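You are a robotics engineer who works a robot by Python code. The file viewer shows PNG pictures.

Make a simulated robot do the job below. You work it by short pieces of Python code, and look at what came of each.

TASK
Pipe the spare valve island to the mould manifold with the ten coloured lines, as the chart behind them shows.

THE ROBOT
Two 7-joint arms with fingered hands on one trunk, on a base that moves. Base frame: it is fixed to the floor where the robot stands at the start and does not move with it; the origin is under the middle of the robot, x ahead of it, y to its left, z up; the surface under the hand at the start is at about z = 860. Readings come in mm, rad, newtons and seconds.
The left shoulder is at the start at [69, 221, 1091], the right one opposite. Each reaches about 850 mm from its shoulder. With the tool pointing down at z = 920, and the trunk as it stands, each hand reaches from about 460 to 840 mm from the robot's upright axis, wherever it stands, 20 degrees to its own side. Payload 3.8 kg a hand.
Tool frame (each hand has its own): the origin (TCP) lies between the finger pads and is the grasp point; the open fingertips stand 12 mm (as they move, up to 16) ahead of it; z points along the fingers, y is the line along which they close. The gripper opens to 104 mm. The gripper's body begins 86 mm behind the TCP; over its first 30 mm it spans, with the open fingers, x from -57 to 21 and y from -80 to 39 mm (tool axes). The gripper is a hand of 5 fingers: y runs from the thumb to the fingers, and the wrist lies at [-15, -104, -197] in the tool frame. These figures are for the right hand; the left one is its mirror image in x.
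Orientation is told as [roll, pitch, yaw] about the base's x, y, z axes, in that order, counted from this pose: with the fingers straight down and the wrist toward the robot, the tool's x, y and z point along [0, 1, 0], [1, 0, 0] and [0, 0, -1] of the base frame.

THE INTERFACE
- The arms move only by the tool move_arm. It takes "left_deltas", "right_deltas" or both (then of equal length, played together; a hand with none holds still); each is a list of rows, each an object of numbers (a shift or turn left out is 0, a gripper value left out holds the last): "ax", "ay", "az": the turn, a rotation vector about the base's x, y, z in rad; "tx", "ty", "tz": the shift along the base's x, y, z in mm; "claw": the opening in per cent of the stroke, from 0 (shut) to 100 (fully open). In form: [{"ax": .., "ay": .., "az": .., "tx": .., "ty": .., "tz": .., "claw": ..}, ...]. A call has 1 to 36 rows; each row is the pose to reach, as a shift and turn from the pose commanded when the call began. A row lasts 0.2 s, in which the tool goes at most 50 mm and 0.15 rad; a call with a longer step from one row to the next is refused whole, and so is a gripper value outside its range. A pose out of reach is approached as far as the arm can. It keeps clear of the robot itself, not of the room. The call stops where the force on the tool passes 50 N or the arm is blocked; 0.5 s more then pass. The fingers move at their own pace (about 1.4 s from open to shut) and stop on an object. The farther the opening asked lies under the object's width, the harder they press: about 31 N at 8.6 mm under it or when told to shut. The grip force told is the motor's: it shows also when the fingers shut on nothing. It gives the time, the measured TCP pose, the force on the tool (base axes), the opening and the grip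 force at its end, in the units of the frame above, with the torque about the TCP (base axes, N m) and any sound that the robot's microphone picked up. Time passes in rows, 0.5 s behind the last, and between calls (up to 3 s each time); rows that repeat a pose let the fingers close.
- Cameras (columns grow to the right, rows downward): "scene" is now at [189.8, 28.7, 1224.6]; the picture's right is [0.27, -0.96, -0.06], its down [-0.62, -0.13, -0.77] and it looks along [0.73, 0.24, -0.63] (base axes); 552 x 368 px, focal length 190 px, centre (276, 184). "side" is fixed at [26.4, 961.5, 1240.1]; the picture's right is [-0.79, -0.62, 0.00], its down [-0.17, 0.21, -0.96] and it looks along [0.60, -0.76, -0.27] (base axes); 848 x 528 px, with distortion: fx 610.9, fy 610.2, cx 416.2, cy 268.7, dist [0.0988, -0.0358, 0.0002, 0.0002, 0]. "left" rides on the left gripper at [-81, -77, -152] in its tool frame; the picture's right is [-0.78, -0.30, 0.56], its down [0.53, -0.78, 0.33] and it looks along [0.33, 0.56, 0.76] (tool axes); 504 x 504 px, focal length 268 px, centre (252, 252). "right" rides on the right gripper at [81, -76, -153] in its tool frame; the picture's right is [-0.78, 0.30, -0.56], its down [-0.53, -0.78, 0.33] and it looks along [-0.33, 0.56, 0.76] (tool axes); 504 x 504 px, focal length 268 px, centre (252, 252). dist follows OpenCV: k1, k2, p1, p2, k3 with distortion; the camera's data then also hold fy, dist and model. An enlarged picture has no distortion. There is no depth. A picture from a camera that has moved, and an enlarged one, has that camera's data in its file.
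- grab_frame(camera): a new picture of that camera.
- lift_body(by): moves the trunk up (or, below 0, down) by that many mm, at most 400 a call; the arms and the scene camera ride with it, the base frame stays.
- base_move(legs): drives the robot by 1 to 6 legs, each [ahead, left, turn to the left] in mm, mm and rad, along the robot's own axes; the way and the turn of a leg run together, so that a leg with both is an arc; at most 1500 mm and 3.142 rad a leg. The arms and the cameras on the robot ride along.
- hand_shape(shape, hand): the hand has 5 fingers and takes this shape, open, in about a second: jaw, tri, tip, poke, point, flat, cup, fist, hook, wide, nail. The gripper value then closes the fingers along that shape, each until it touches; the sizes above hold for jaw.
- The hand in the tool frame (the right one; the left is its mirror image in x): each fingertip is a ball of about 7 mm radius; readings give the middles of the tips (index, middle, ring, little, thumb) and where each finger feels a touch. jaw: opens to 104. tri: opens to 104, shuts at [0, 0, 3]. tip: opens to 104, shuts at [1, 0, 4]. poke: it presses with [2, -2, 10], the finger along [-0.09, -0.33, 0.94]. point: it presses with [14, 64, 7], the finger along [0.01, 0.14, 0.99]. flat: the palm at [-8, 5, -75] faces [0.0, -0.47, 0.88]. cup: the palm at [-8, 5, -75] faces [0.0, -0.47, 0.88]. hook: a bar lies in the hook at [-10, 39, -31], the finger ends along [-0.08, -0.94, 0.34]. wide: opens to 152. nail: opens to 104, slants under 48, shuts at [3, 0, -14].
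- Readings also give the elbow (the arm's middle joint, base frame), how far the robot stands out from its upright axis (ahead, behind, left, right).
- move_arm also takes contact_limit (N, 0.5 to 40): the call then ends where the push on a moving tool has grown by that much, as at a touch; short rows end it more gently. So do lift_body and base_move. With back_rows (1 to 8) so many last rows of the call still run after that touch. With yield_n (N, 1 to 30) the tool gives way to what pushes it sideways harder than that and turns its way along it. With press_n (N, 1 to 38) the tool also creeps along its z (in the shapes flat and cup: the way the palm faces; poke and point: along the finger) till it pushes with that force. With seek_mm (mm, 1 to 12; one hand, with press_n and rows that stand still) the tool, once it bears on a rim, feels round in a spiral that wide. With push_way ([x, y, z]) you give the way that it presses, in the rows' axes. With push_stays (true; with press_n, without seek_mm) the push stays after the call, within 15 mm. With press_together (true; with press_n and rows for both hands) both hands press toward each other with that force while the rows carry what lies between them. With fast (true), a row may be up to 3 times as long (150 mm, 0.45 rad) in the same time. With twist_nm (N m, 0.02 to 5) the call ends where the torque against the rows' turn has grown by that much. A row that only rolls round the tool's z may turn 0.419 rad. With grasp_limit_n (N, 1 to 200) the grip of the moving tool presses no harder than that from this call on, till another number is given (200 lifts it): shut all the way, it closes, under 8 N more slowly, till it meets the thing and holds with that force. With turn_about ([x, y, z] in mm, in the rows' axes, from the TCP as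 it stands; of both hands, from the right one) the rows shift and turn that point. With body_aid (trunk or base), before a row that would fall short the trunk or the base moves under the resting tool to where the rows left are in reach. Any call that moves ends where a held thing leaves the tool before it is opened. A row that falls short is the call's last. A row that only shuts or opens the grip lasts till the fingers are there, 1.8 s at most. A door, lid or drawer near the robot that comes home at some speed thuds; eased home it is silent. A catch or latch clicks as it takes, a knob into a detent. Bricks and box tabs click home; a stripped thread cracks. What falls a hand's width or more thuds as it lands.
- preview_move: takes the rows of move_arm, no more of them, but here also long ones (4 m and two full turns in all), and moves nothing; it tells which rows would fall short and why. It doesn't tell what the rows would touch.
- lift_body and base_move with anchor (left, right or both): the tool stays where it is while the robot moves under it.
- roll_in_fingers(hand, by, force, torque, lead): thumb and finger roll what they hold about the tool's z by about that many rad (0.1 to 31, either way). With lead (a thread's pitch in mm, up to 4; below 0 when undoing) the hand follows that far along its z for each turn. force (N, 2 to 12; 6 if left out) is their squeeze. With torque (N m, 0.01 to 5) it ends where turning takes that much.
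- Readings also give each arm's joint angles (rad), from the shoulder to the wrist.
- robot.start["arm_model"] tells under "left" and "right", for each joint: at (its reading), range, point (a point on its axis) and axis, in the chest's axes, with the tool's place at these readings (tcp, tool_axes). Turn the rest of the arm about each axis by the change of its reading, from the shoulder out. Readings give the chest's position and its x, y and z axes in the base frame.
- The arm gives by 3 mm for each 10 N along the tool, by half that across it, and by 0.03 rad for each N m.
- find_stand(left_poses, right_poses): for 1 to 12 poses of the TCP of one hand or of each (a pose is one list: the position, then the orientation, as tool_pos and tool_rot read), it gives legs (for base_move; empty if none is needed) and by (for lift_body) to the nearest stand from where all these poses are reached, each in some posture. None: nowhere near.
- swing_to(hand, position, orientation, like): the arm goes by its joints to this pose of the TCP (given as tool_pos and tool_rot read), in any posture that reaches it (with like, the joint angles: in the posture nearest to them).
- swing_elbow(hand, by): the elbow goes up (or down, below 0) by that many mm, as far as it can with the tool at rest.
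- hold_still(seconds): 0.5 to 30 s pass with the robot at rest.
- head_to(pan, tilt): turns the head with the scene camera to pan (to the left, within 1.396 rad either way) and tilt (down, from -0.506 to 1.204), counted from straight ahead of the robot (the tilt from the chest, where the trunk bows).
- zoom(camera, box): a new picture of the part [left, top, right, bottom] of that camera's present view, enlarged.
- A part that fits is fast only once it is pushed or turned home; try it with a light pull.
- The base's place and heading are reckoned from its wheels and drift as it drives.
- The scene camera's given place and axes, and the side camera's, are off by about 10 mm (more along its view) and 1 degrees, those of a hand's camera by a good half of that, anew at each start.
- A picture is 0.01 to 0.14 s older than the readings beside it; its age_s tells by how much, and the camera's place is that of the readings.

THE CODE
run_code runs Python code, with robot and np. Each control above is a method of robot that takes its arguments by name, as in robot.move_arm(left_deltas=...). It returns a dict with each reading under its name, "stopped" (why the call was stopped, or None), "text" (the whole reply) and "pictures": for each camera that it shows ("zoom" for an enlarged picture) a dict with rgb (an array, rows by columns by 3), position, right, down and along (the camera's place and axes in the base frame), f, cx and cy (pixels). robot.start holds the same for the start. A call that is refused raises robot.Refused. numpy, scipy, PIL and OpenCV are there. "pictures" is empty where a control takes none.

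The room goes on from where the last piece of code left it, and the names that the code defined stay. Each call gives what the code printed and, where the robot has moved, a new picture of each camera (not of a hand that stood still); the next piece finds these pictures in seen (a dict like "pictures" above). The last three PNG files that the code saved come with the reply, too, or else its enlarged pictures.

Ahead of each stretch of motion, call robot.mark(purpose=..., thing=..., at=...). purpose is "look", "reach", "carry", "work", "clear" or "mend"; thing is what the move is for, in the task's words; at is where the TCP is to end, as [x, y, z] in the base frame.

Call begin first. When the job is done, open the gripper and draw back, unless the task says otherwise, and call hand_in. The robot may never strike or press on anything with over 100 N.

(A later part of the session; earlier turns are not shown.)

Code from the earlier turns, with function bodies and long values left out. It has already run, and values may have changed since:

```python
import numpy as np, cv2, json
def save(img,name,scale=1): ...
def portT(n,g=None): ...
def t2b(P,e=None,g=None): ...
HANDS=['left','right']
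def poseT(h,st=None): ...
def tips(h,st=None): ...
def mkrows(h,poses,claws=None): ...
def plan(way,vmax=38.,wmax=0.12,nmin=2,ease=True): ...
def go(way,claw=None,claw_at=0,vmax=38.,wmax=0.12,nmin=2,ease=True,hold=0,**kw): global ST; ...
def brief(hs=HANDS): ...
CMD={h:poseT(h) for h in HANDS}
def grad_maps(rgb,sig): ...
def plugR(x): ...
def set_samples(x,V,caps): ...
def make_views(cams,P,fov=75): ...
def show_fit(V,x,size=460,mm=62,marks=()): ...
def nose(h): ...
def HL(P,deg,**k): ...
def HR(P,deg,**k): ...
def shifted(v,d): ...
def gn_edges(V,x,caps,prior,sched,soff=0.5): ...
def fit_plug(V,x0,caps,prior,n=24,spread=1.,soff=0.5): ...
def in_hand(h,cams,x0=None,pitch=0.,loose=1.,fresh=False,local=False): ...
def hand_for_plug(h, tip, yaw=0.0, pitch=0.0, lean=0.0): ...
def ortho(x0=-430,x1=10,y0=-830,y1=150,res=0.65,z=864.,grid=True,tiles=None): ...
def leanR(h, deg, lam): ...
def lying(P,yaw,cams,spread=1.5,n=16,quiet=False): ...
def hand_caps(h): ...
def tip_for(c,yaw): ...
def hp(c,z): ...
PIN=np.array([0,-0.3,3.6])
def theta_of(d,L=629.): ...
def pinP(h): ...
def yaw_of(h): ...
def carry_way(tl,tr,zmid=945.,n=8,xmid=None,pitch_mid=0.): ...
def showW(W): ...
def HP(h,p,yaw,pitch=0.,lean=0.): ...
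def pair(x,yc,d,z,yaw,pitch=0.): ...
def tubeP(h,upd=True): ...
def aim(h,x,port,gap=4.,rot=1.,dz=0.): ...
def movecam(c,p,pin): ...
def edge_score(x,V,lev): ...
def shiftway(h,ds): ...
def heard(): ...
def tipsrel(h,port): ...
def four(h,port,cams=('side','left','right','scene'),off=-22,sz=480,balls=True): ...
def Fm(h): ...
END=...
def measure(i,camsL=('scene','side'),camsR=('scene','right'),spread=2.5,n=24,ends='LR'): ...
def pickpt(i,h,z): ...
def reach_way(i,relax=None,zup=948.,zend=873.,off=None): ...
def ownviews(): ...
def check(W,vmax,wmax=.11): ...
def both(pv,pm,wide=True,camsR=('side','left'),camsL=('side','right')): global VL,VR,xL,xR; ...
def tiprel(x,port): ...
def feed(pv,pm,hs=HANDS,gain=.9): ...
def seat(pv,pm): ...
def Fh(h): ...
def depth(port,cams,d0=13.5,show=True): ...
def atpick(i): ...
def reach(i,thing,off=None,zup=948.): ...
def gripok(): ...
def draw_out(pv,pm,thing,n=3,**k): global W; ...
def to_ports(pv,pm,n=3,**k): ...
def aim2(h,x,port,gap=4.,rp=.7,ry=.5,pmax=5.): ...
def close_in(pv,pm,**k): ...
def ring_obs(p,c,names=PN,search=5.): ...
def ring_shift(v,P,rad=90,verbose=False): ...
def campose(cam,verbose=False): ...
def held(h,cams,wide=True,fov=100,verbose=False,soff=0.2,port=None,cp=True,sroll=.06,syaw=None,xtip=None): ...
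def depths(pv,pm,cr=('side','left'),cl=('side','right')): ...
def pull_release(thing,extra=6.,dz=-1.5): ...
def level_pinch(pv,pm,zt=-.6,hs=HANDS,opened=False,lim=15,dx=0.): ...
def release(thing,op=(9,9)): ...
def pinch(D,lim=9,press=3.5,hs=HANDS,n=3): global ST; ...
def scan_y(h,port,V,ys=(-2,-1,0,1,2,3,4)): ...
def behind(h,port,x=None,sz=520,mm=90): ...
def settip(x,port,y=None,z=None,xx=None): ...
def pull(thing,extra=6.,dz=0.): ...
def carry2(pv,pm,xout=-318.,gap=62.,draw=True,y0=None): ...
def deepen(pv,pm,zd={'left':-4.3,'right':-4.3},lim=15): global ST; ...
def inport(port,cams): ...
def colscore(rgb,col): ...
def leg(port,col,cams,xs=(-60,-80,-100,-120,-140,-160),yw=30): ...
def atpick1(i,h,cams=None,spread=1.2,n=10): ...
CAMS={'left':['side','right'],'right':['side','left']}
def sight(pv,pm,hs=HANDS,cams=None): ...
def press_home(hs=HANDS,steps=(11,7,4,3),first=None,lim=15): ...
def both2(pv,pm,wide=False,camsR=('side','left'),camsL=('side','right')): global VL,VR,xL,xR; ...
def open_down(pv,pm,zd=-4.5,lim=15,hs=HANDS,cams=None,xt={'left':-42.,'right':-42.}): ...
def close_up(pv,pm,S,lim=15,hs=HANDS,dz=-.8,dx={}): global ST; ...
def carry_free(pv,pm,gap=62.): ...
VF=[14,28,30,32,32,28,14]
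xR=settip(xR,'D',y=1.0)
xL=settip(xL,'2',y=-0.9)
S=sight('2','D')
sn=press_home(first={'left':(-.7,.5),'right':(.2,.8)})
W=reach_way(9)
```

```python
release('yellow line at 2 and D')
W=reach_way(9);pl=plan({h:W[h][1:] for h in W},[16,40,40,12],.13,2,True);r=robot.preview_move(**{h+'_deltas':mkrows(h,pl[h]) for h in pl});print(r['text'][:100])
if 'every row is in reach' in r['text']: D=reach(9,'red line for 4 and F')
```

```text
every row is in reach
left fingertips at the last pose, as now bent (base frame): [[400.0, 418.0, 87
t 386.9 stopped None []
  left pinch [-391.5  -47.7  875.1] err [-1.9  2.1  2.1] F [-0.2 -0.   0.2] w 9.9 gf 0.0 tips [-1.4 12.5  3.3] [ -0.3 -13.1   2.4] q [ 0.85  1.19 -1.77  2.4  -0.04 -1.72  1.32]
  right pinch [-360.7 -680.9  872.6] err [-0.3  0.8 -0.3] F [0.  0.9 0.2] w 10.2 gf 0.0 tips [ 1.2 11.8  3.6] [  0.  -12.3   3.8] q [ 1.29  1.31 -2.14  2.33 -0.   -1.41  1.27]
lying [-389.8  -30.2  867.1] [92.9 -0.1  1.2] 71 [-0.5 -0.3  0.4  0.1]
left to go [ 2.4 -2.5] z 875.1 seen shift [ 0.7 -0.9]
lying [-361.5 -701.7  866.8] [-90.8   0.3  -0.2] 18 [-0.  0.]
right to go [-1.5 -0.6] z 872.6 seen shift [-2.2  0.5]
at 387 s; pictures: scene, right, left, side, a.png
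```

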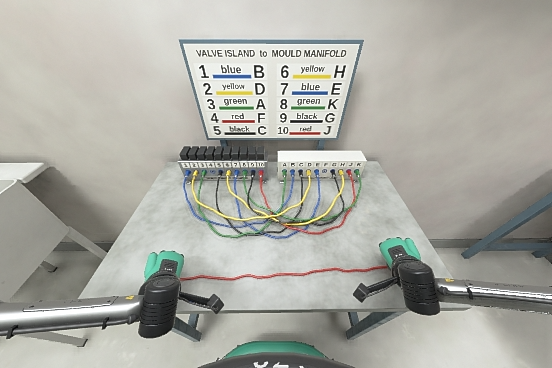

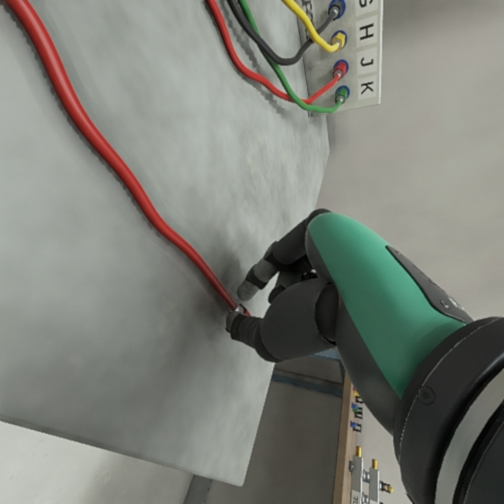

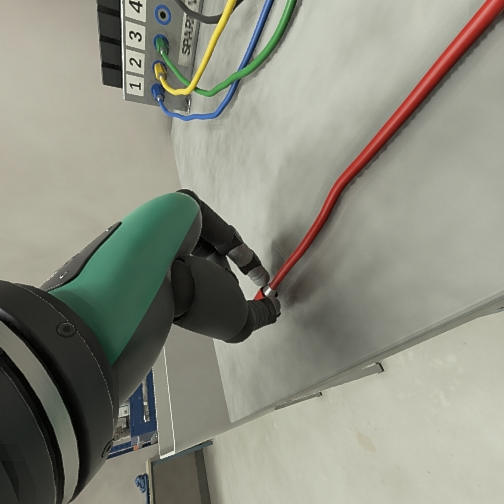

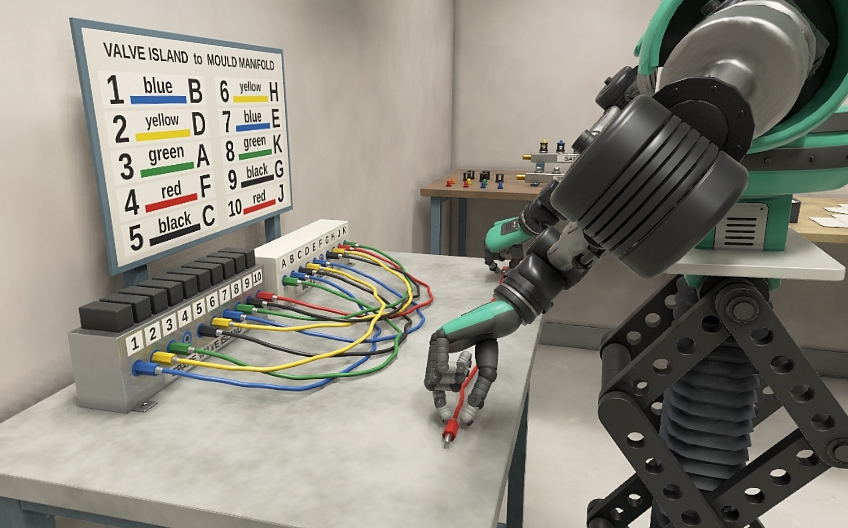

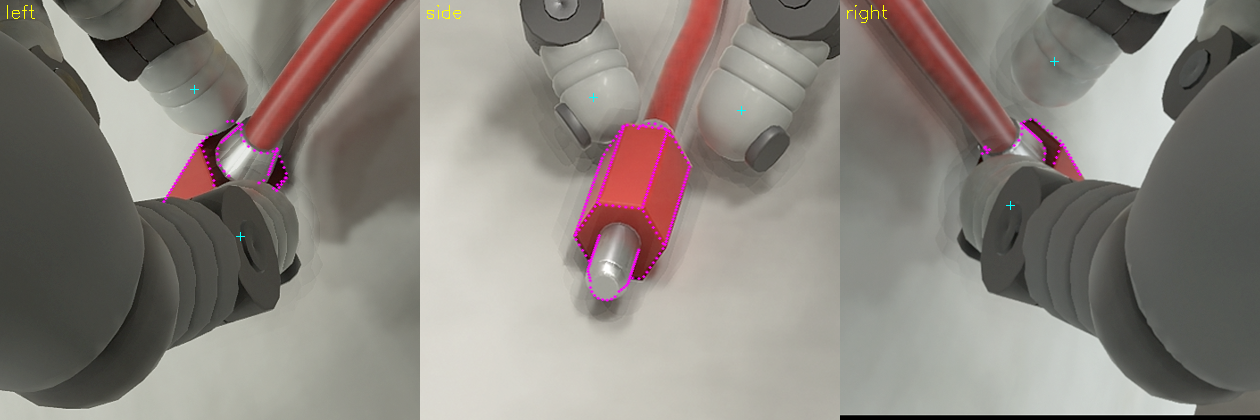

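```python
pinch(D,press=4.)
print(gripok());W=carry_free('4','F')
a,b=pinP('left'),pinP('right')
W['left'][0]=HP('left',[a[0]+22,a[1]-2,900],yaw_of('left')-4);W['right'][0]=HP('right',[b[0]+14,b[1]+3,900],yaw_of('right')+3)
W['left'][-1]=HP('left',portT('4')+[-61,-2,5],-2.5,-3);W['right'][-1]=HP('right',portT('F')+[-61,1,4.5],1.5,-3)
showW(W);check(W,VF)
for l,r in zip(W['left'],W['right']): print(round(np.linalg.norm((l[0]+l[1]@PIN)-(r[0]+r[1]@PIN))),end=' ')
print(np.linalg.norm(pinP('left')-pinP('right')))
```

```text
t 388.5 stopped None ['left_mean force: [0.67, 0.05, 5.95]', 'left_touch: [[-2.6, 9.4, 11.0], -, -, -, [-0.3, -2.2, 6.4]]', 'right_mean force: [0.09, 0.5, 4.35]', 'right_touch: [[1.8, 6.8, 9.0], -, -, -, [-0.1, -3.2, 6.2]]']
  left pinch [-387.9  -51.4  870.7] err [0. 0. 0.] F [1.8 0.9 5.1] w 0.0 gf 8.6 tips [-1.1  8.5  4.9] [ 0.3 -7.7  2.9] q [ 0.85  1.16 -1.76  2.38 -0.05 -1.72  1.32]
  right pinch [-360.9 -680.2  869.1] err [0. 0. 0.] F [0.6 0.4 3.2] w 0.0 gf 9.2 tips [0.6 8.7 5.2] [ 0.  -9.5  4.7] q [ 1.28  1.3  -2.15  2.33 -0.02 -1.41  1.28]
True
left [([-366.0, -53.0, 900.0], 88), ([-320.0, -48.0, 955.0], 78), ([-258.0, -42.0, 992.0], 59), ([-200.0, -64.0, 992.0], 36), ([-135.0, -87.0, 968.0], 13), ([-84.0, -94.0, 944.0], 2), ([-61.0, -98.0, 915.0], -2)]
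right [([-347.0, -677.0, 900.0], -83), ([-320.0, -655.0, 955.0], -78), ([-258.0, -630.0, 992.0], -59), ([-200.0, -586.0, 992.0], -36), ([-135.0, -551.0, 968.0], -13), ([-84.0, -541.0, 944.0], -2), ([-61.0, -538.0, 915.0], 1)]
22 rows
every row is in reach

624 607 588 522 465 447 440 629.3133230267613
at 388 s; pictures: scene, right, left, side
```

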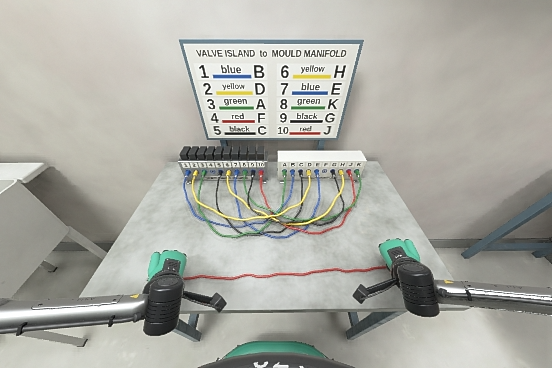

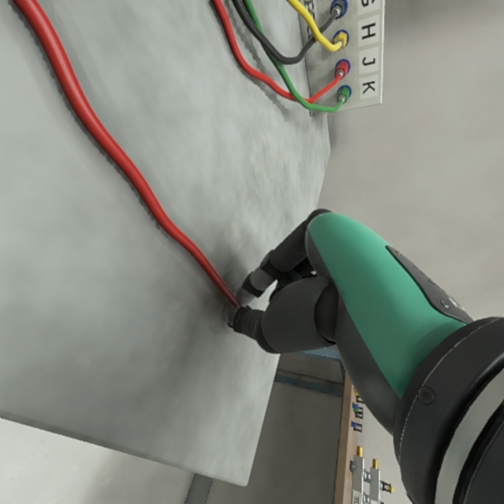

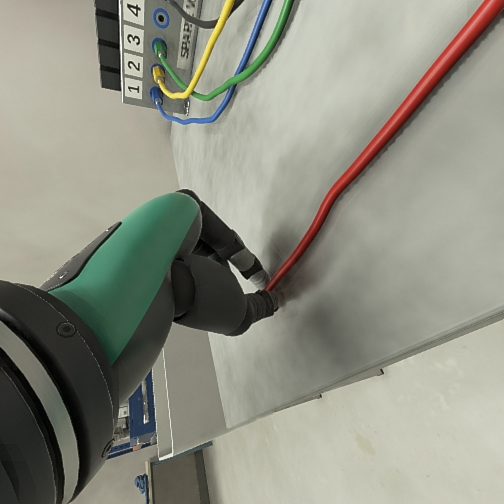

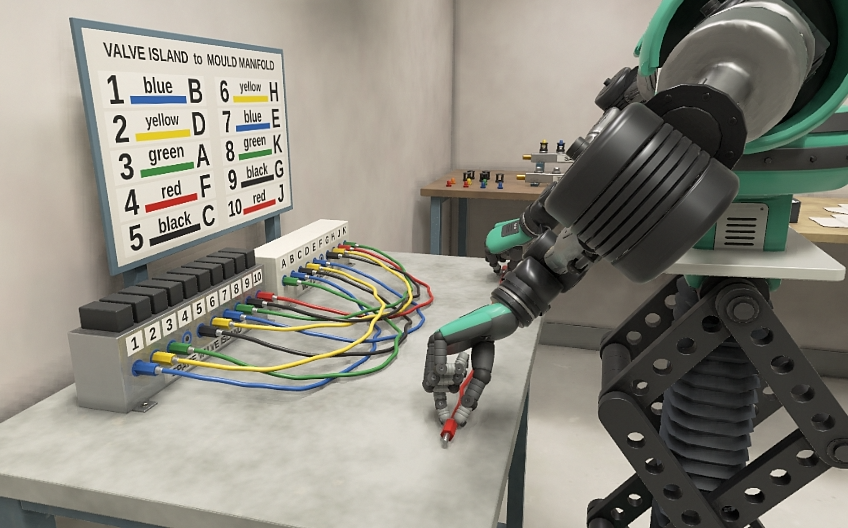

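```python
e=END[9,'L'];x,V=lying(e[:2],np.radians(e[2]),['left','side'],spread=1.5,n=12)
P,R=poseT('left');save(show_fit(V,x,size=560,mm=55,marks=[P+R@t for t in tips('left')]),'a.png')
```

```text
lying [-388.1  -30.6  866.9] [92.8  0.9  1.5] 49 [ 0.   0.  -0.  -0.2]
at 388 s; pictures: a.png
```

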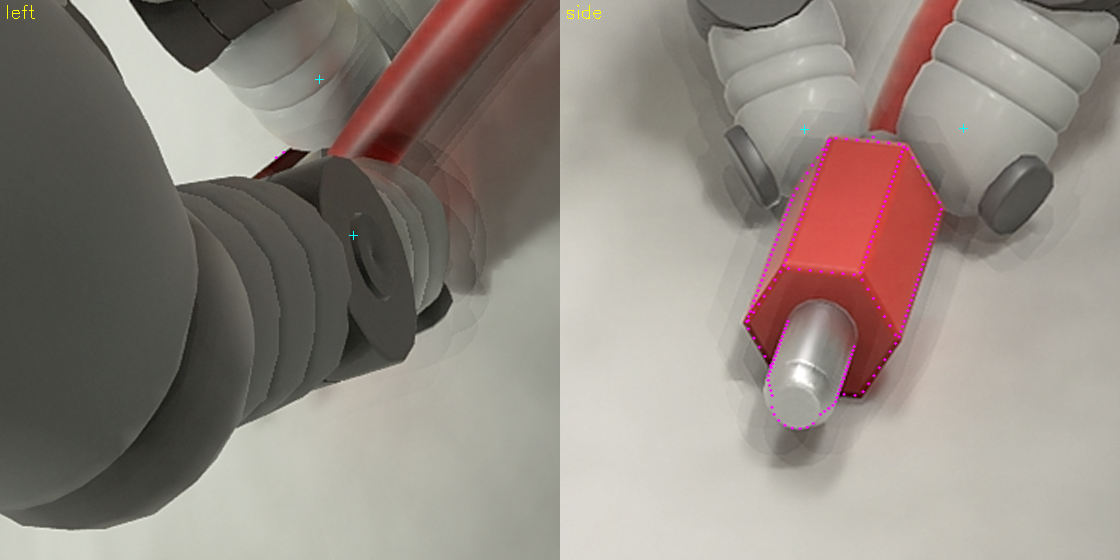

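```python
robot.mark(purpose='carry',thing='red line to ports 4 and F',at=t2b(W['left'][-1][0]).tolist())
go(W,vmax=VF,wmax=.11);brief();print(gripok());both2('4','F',wide=True)
```

```text
t 393.7 stopped None ['left_touch: [[0.0, 3.8, 7.0], -, -, -, [0.4, -2.1, 7.3]]', 'right_touch: [[1.3, 3.3, 7.6], -, -, -, [0.6, -4.3, 6.7]]']
  left pinch [-62.2 -97.4 911.8] err [-1.2  0.4 -3.4] F [-0.4 -1.1 -0.3] w 0.0 gf 3.5 tips [-1.1  8.5  4.9] [-0.2 -8.   3.5] q [ 1.2   0.86 -1.48  1.16  2.18 -0.72 -1.93]
  right pinch [ -60.9 -540.   913.2] err [ 0.1 -1.7 -1.5] F [ 0.2 -0.8 -0.8] w 0.0 gf 4.0 tips [1.3 7.  4.9] [ 0.  -9.5  4.7] q [ 1.68  0.63 -2.34  1.17 -0.05  0.49  0.82]
True
left tip [-13.5  -1.1  -5.4] ypr [ 2.1 -1.3  2.8] tube [-61.2  -2.9  -2.8] ->c [20.8 -0.1 -1.6] hand y/p [-2.2 -3.1] [60, 60, 60, 58, 45] off [0.  0.1 0.1 0. ] [('side', (5, [0.1, -0.3])), ('right', (4, [0.1, -0.1]))]
right tip [-12.   -1.7  -2.8] ypr [ 0.3 -0.9 -0.3] tube [-59.2  -1.8  -2.3] ->c [20.2 -0.1  0.1] hand y/p [ 1.4 -3.2] [85, 85, 85, 82, 53] off [-0. -0.  0. -0.] [('side', (8, [0.1, -0.1])), ('left', (4, [-0.0, 0.0]))]
at 394 s; pictures: scene, right, left, side, a.png, b.png
```

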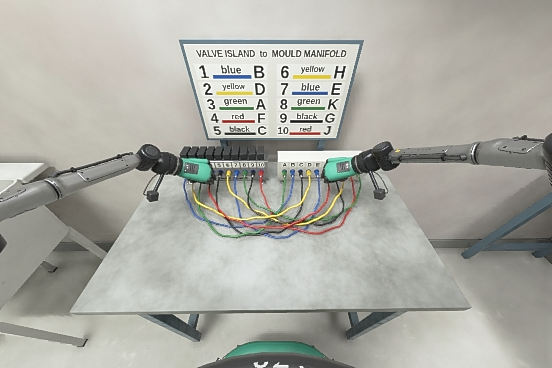

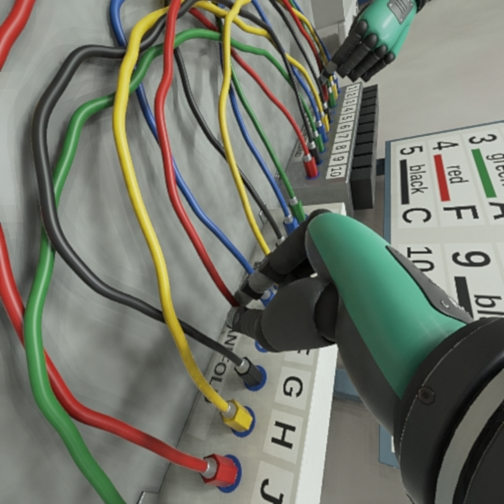

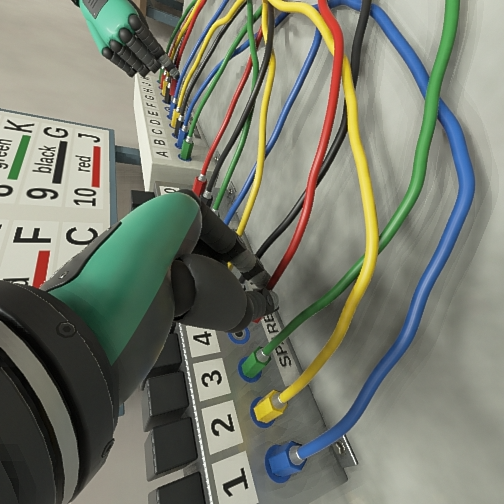

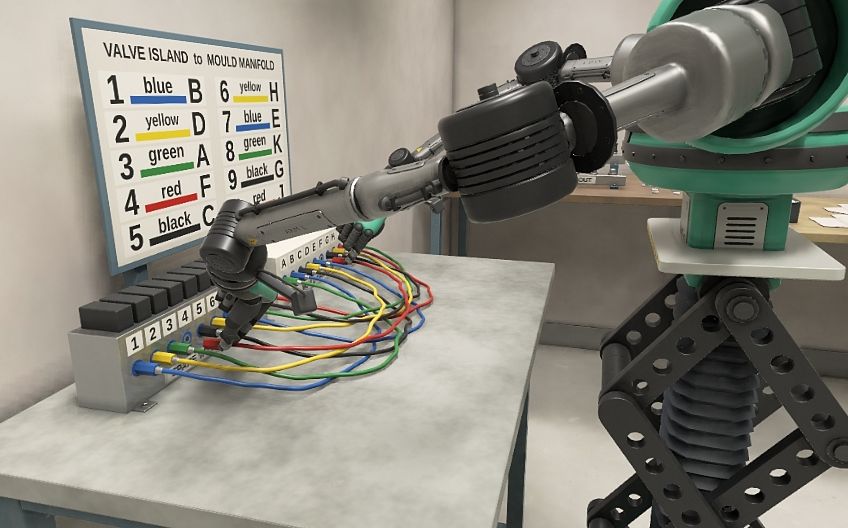

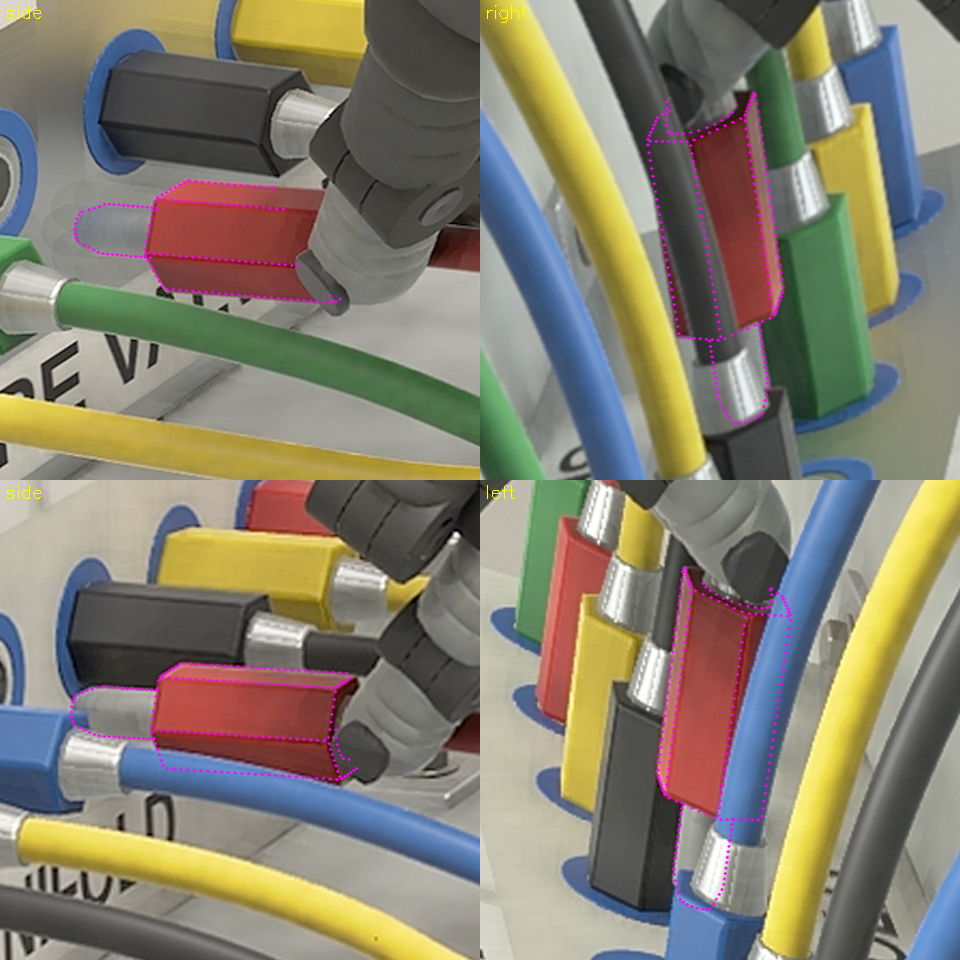

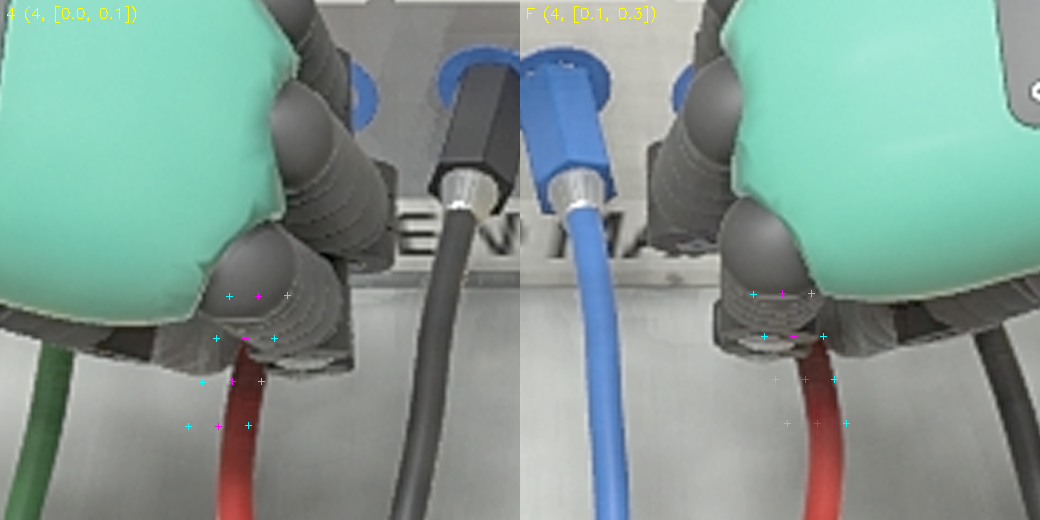

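```python
xR=settip(xR,'F',y=-2.4)
go({'left':[aim2('left',xL,'4',ry=.7)],'right':[aim2('right',xR,'F',ry=.7)]},vmax=6,nmin=3);brief();both2('4','F')
```

```text
t 394.8 stopped None ['left_touch: [[0.1, 4.0, 7.4], -, -, -, [0.1, -2.5, 6.2]]', 'right_touch: [[0.9, 3.1, 8.1], -, -, -, [1.2, -3.9, 7.3]]']
  left pinch [-52.6 -97.1 916.3] err [-1.  -0.4 -3.7] F [-0.8  0.8 -1. ] w 0.0 gf 4.3 tips [-1.1 10.   5. ] [-0.2 -8.   3.5] q [ 1.21  0.84 -1.47  1.13  2.18 -0.73 -1.95]
  right pinch [ -51.9 -536.9  916.3] err [ 1.2 -1.  -0.9] F [ 0.5  0.1 -0.4] w 0.0 gf 4.4 tips [1.3 7.  4.9] [ 0.  -9.5  4.7] q [ 1.66  0.62 -2.29  1.13 -0.11  0.5   0.86]
left tip [-4.1  1.   1.7] ypr [ 3.8 -0.5  1. ] tube [-49.9  -1.8   1.1] ->c [18.8 -0.2  1. ] hand y/p [-2.4 -2. ] [74, 72, 72, 71, 68] off [ 0. -0.  0.  0.] [('side', (6, [0.1, -0.3])), ('right', (4, [-0.0, -0.1]))]
right tip [-3.8  1.6  1. ] ypr [-0.1 -0.1  0.4] tube [-51.1   1.7   1.6] ->c [20.3 -0.1 -0.5] hand y/p [ 1.2 -2.5] [74, 73, 73, 59, 26] off [ 0.   0.  -0.1  0. ] [('side', (1, [0.1, -0.1])), ('left', (4, [-0.0, 0.0]))]
at 395 s; pictures: scene, right, left, side, a.png, b.png
```

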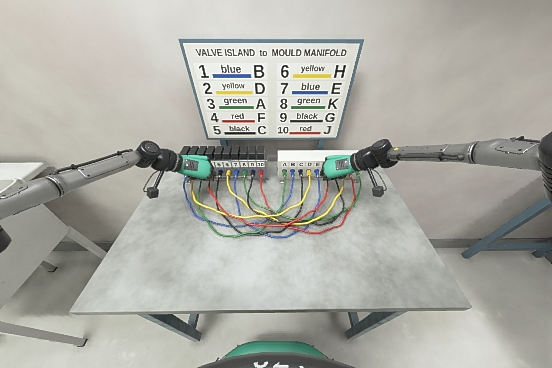

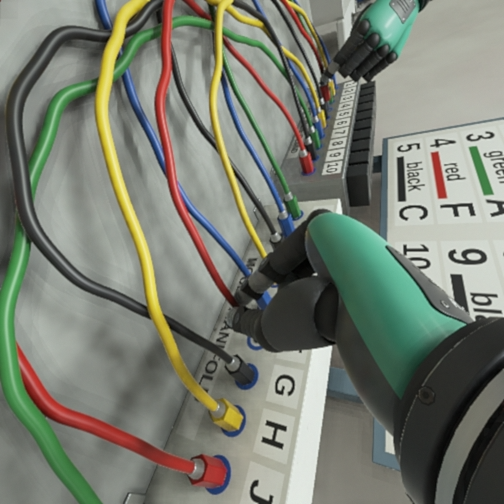

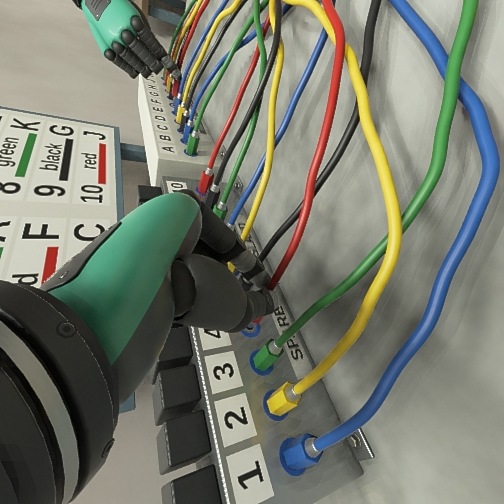

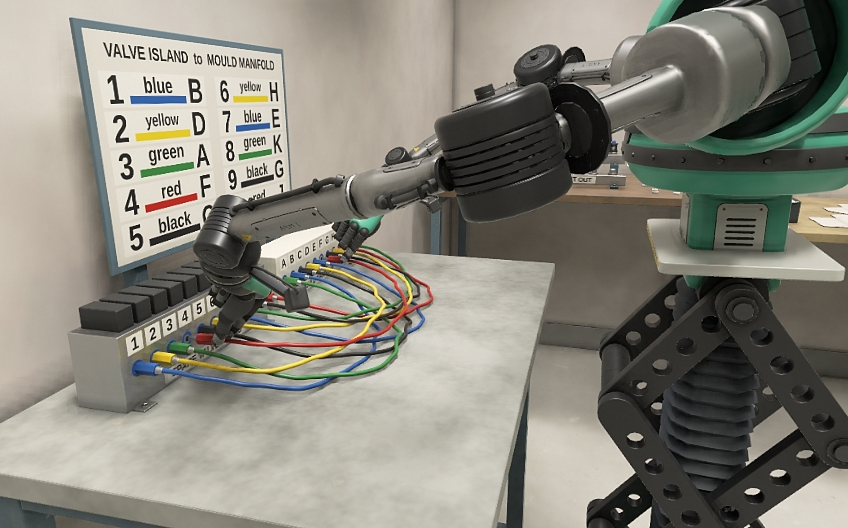

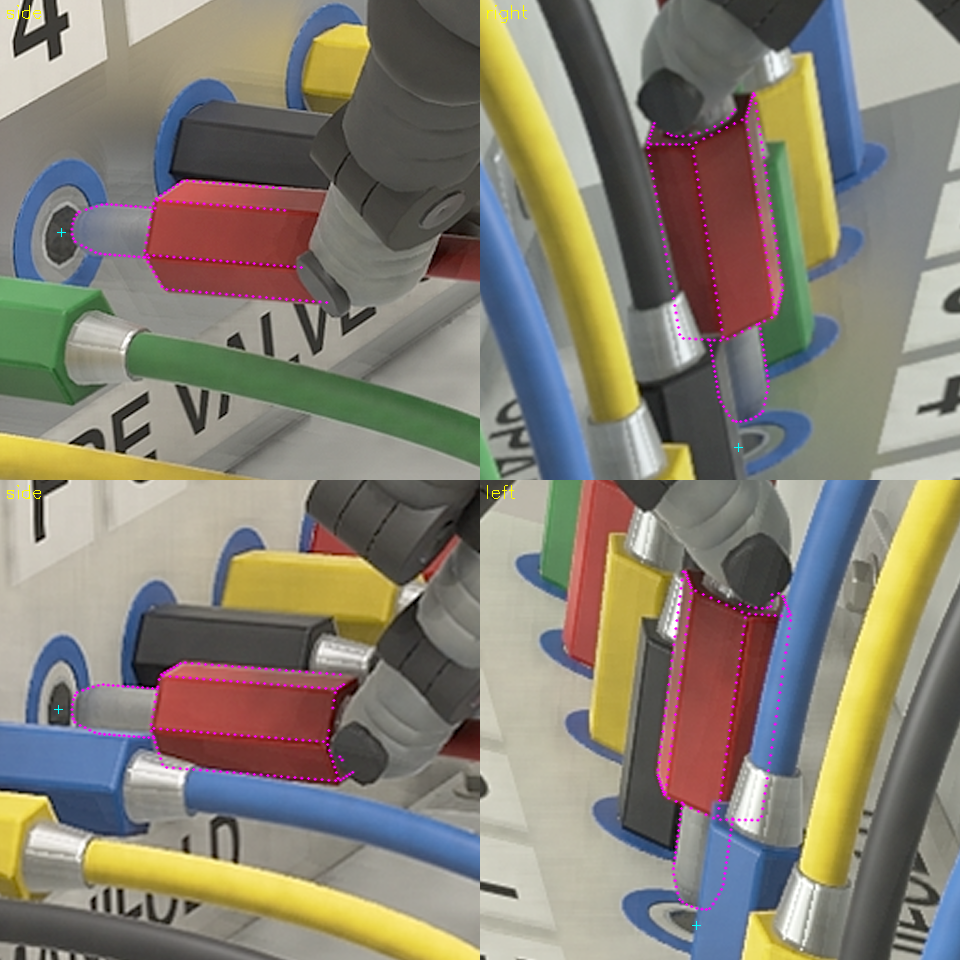

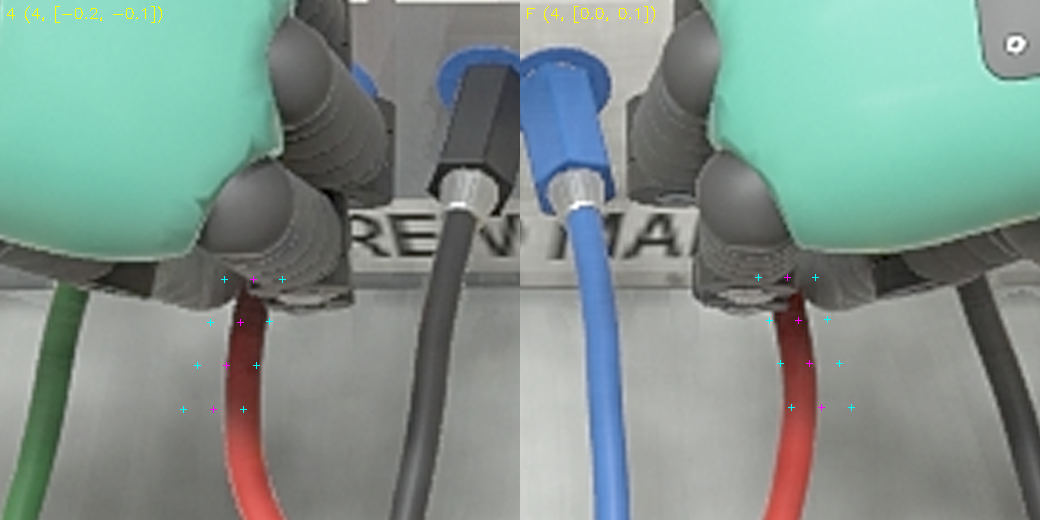

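```python
xR=settip(xR,'F',y=0.7);xL=settip(xL,'4',y=0.9)
robot.mark(purpose='work',thing='red line into ports 4 and F',at=t2b(CMD['left'][0]+[17,0,0]).tolist())
feed('4','F');S=sight('4','F')
```

```text
t 396.7 stopped stopped in row 7 (left hand): the force on the tool changed by as much as was asked; the commanded pose now lies on the row's line, as far along as the tool got ['left_touch: [[-0.4, 5.1, 6.5], -, -, -, [-0.3, -1.9, 6.3]]', 'right_touch: [[1.4, 2.6, 7.2], -, -, -, [0.2, -4.7, 7.1]]', "stopped in row 7 (left hand): the force on the tool changed by as much as was asked; the commanded pose now lies on the row's line, as far along as the tool got"]
  left pinch [-44.7 -96.3 916.3] err [0. 0. 0.] F [ 0.1 -0.5  0.2] w 0.0 gf 5.8 tips [-1.1 10.   5. ] [-0.6 -7.3  3.9] q [ 1.21  0.8  -1.45  1.06  2.19 -0.76 -1.97]
  right pinch [ -43.2 -537.1  915.4] err [0. 0. 0.] F [-0.8 -0.3  0.6] w 0.0 gf 5.0 tips [1.1 8.  4.4] [ 0.  -9.5  4.7] q [ 1.64  0.6  -2.28  1.07 -0.1   0.53  0.86]
left depth by travel 3.8 [7.9 0.8 0. ]
right depth by travel 4.8 [ 8.7 -0.2 -0.9]
4 tip [5.8 0.1 0. ] ypr [ 3.1 -1.4  1. ] 45
left tube at pads [-44.6  -2.6   1. ] pads [-44.6  -1.7   3. ]
F tip [ 5.3 -0.1  0. ] ypr [-0.8 -0.2 -1.5] 41
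right tube at pads [-42.6   0.6  -0.1] pads [-42.6   0.5   4.6]
at 397 s; pictures: scene, right, left, side, a.png
```

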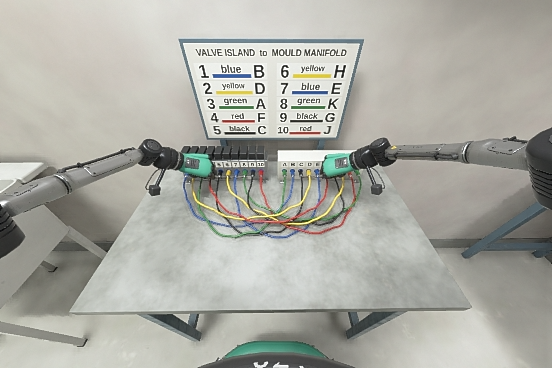

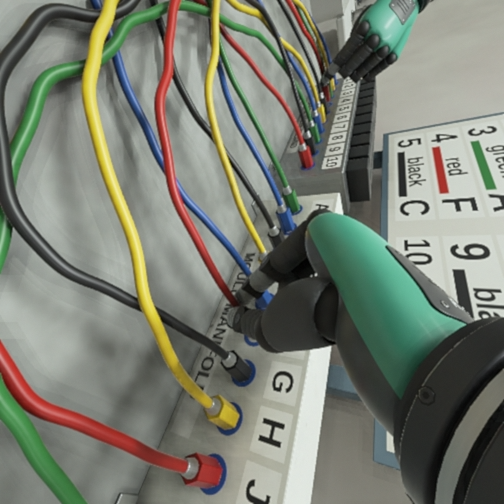

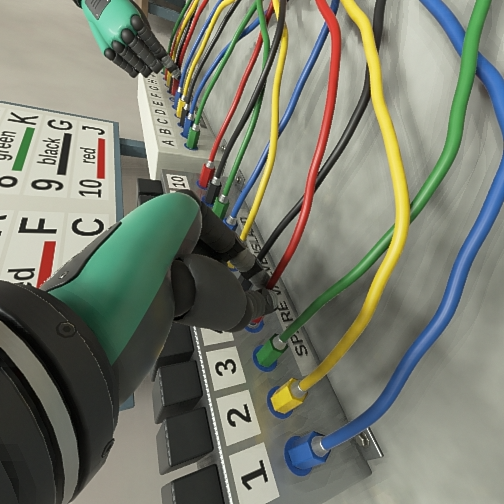

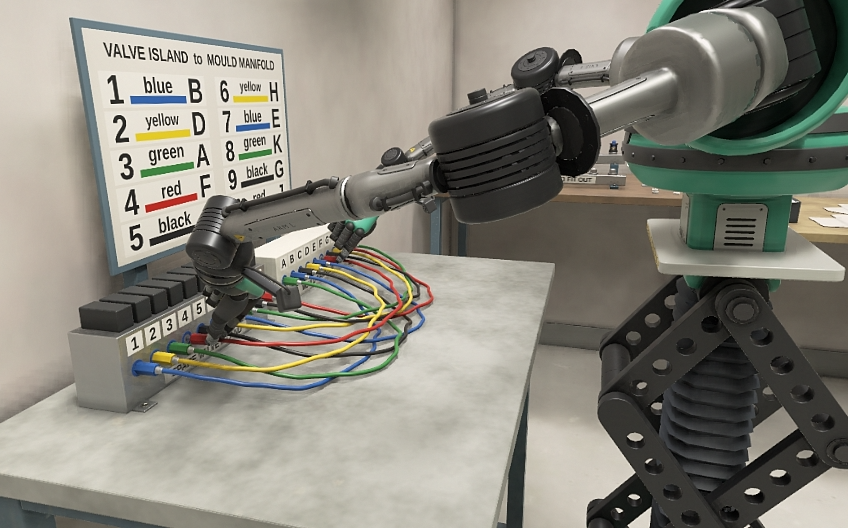

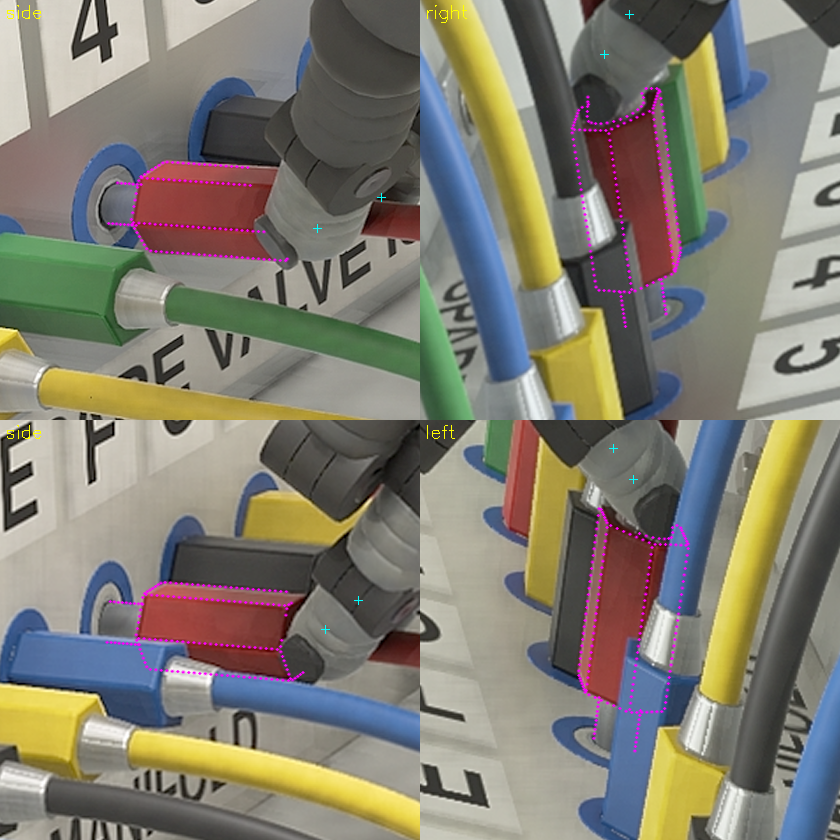

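```python
go({**shiftway('left',[(1.5,2.,-.9),(5.5,2.6,-1.)]),**shiftway('right',[(1.5,-.5,-.3),(6,-.9,-.4)])},vmax=2.5,ease=False,grasp_limit_n=15)
print([np.round(Fh(h),1) for h in HANDS],heard())
S=sight('4','F')
if min(tiprel(inport(p,CAMS[h])[0],p)[0] for h,p in(('left','4'),('right','F')))>6.3:
    S=open_down('4','F',zd=-3.8,xt={'left':-41.,'right':-41.})
```

```text
[array([-3.6, -0.8,  0.5]), array([-4.6,  1.2,  0.1])] []
4 tip [ 7.8 -0.   0. ] ypr [-0.4 -0.6  1.3] 39
left tube at pads [-39.9   0.3   0.2] pads [-39.9   2.7   2.6]
F tip [ 8.  -0.   0.2] ypr [-0.2  0.5 -1.9] 29
right tube at pads [-40.1   0.2  -0.6] pads [-40.1   0.3   3.5]
4 tip [ 7.8 -0.   0. ] ypr [-0.3 -0.6  1.3] 39
F tip [ 8.  -0.1  0.2] ypr [-0.3  0.6 -1.9] 28
left pads mid [-39.9   2.7   2.6] shift [-2.7 -0.8 -6.4]
right pads mid [-40.1   0.3   3.5] shift [-2.9 -0.1 -7.3]
4 tip [7.9 0.  0. ] ypr [0.1 1.9 2.5] 42
left tube at pads [-40.4  -0.1  -1.9] pads [-40.4   0.2  -2. ]
F tip [7.8 0.  0.3] ypr [ 0.3  2.4 -1.5] 31
right tube at pads [-42.1  -0.2  -2.2] pads [-42.1  -0.5  -4.2]
at 399 s; pictures: scene, right, left, side, a.png
```

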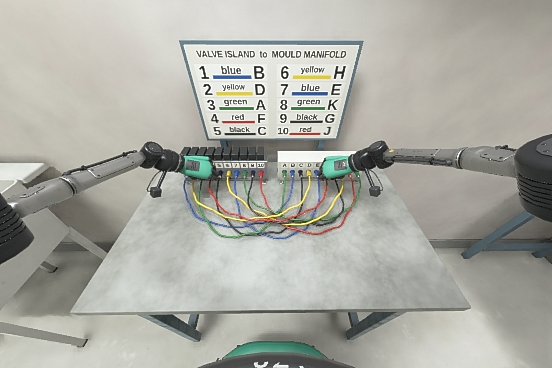

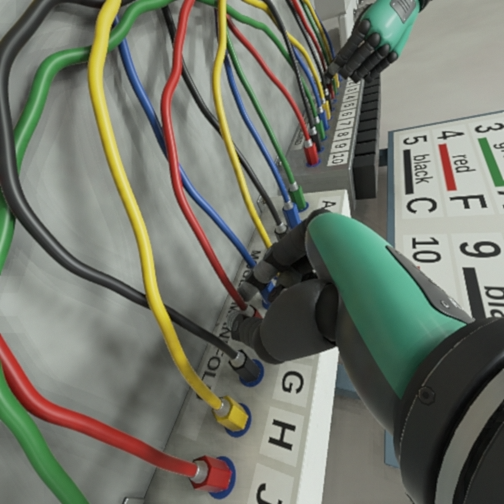

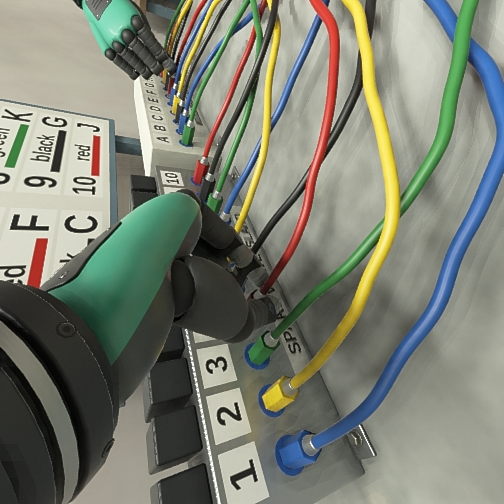

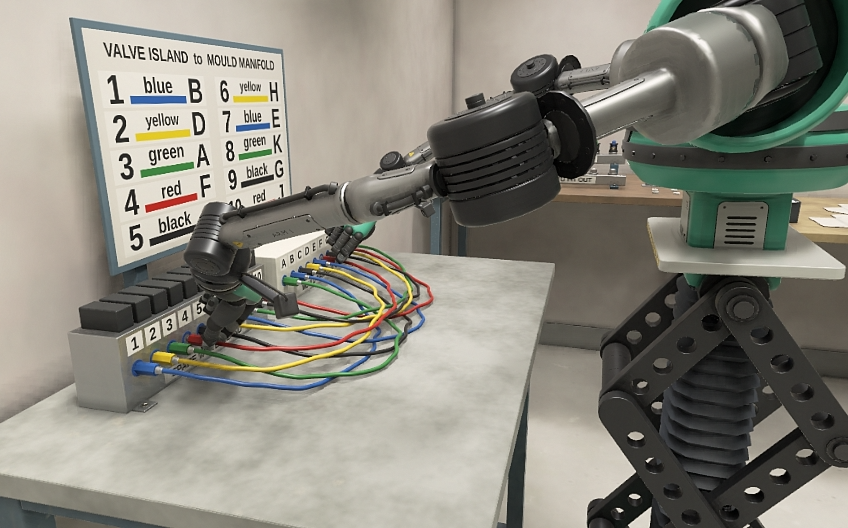

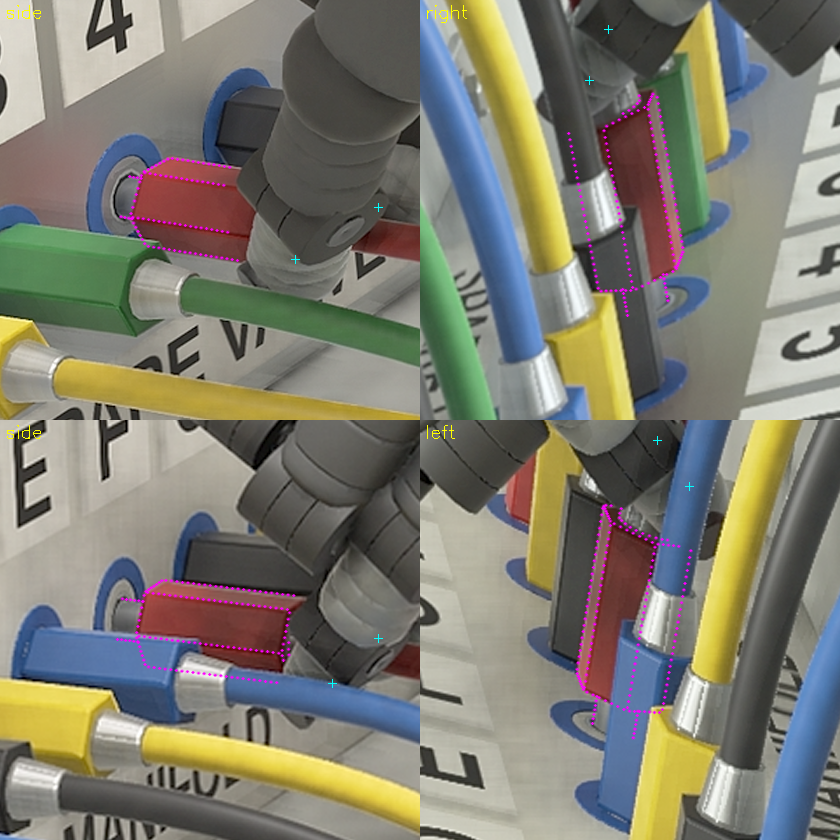

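```python
close_up('4','F',S,dx={'left':-.3,'right':0.},dz=-.9)
S=sight('4','F')
```

```text
left [-2.5 -1.2 -0.6] 15.0 [[-42.7, -9.1, -2.0], [-41.1, 7.8, -2.8]] [[0.5, 3.9, 4.9], None, None, None, [1.2, -3.6, 4.9]]
right [-2.5  0.1 -0.4] 10.7 [[-44.5, 8.4, -0.7], [-42.4, -9.3, 0.9]] [[-0.1, 2.7, 4.6], None, None, None, [-0.8, -4.0, 3.6]]
4 tip [ 7.9 -0.   0.1] ypr [0.1 2.5 1.9] 41
left tube at pads [-41.9  -0.1  -2.3] pads [-41.9  -0.6  -3.2]
F tip [ 7.8 -0.1  0.2] ypr [-1.   1.5 -0.6] 40
right tube at pads [-41.6   0.7  -1.4] pads [-41.6  -0.1  -0.9]
at 401 s; pictures: scene, right, left, side, a.png
```

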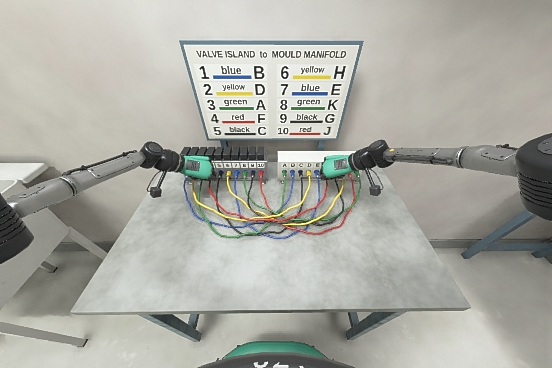

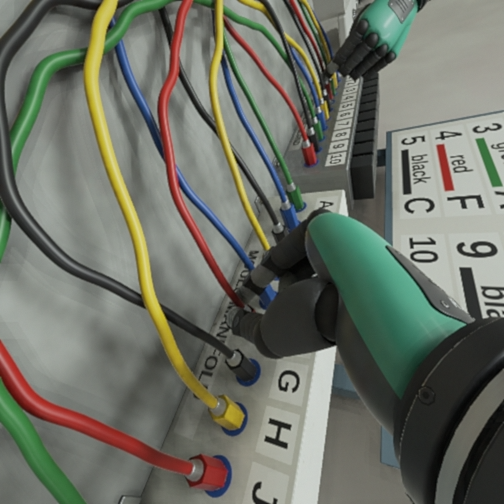

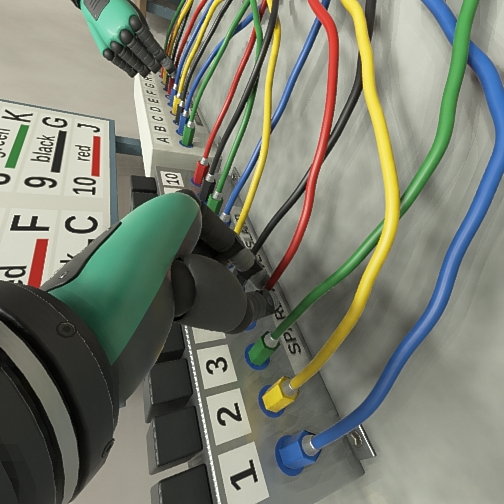

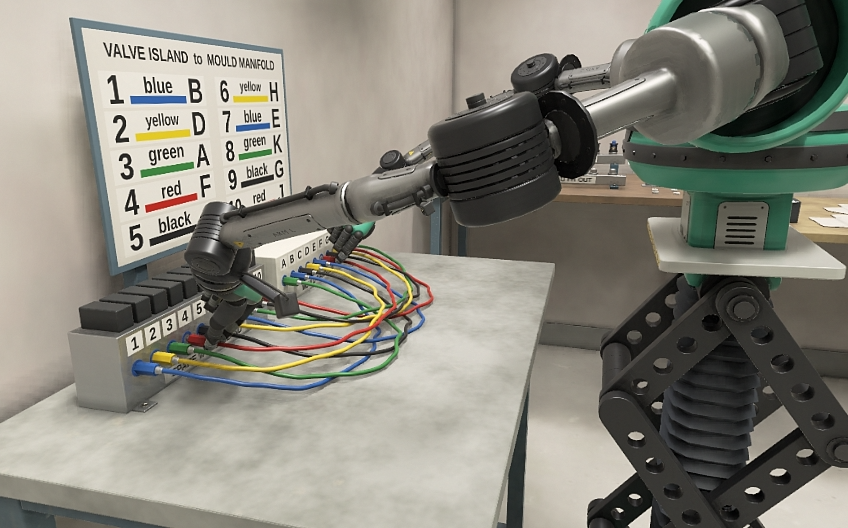

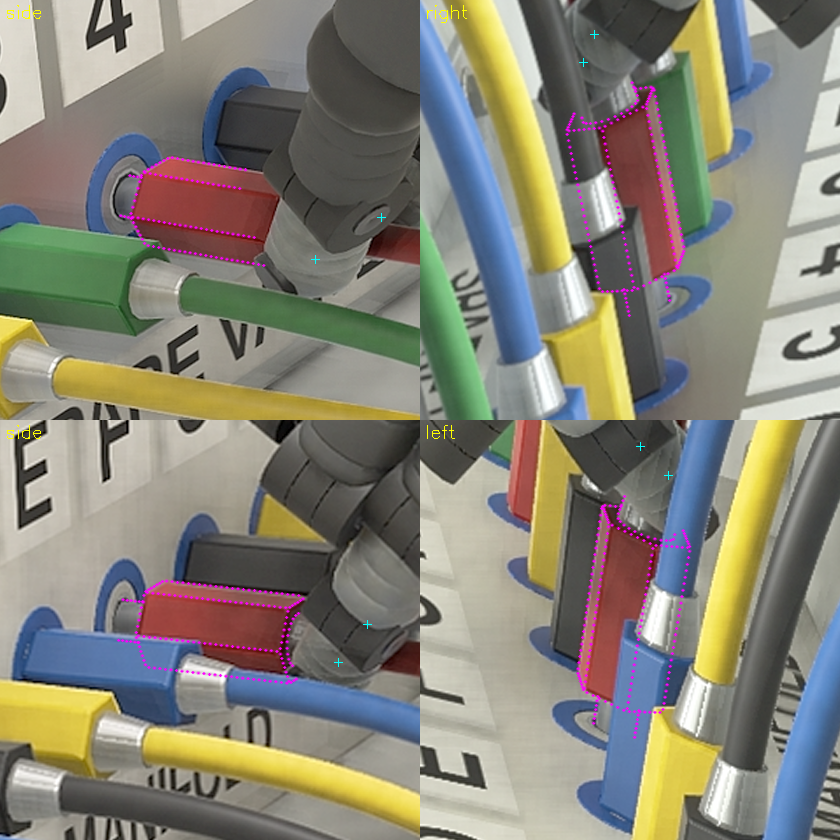

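```python
sn=press_home(first={'left':(-.4,1.4),'right':(-.2,.7)},steps=(11,6,4,3))
print(sn);depths('4','F')
```

```text
0 ['heard: snap, snap']  | left F [-9.5 -0.3 -0.2] x -34.7 gf 14.6 tips [-2.5  8.   4.1] [-1.  -8.   3.4] | right F [-9.2  0.4 -1. ] x -33.8 gf 14.8 tips [3.2 6.2 4.7] [ 0.3 -9.3  2.7]
1 []  | left F [-17.6   0.5  -0.3] x -31.5 gf 15.1 tips [-2.5  8.   4.1] [-2.6 -7.1  4.3] | right F [-15.7   0.   -1.6] x -33.8 gf 14.9 tips [2.6 5.7 3.9] [ 0.3 -9.3  2.7]
2
4 depth [13.9 -0.1 -0. ] ypr [-0.3  0.1 -0.8] 39 [('side', (5, [-0.0, -0.2])), ('right', (2, [0.3, -0.2]))]
F depth [13.8 -0.2 -0.1] ypr [-0.8 -1.3  5.5] 61 [('side', (5, [0.0, -0.1])), ('left', (3, [-0.0, 0.0]))]
at 403 s; pictures: scene, right, left, side, b.png
```

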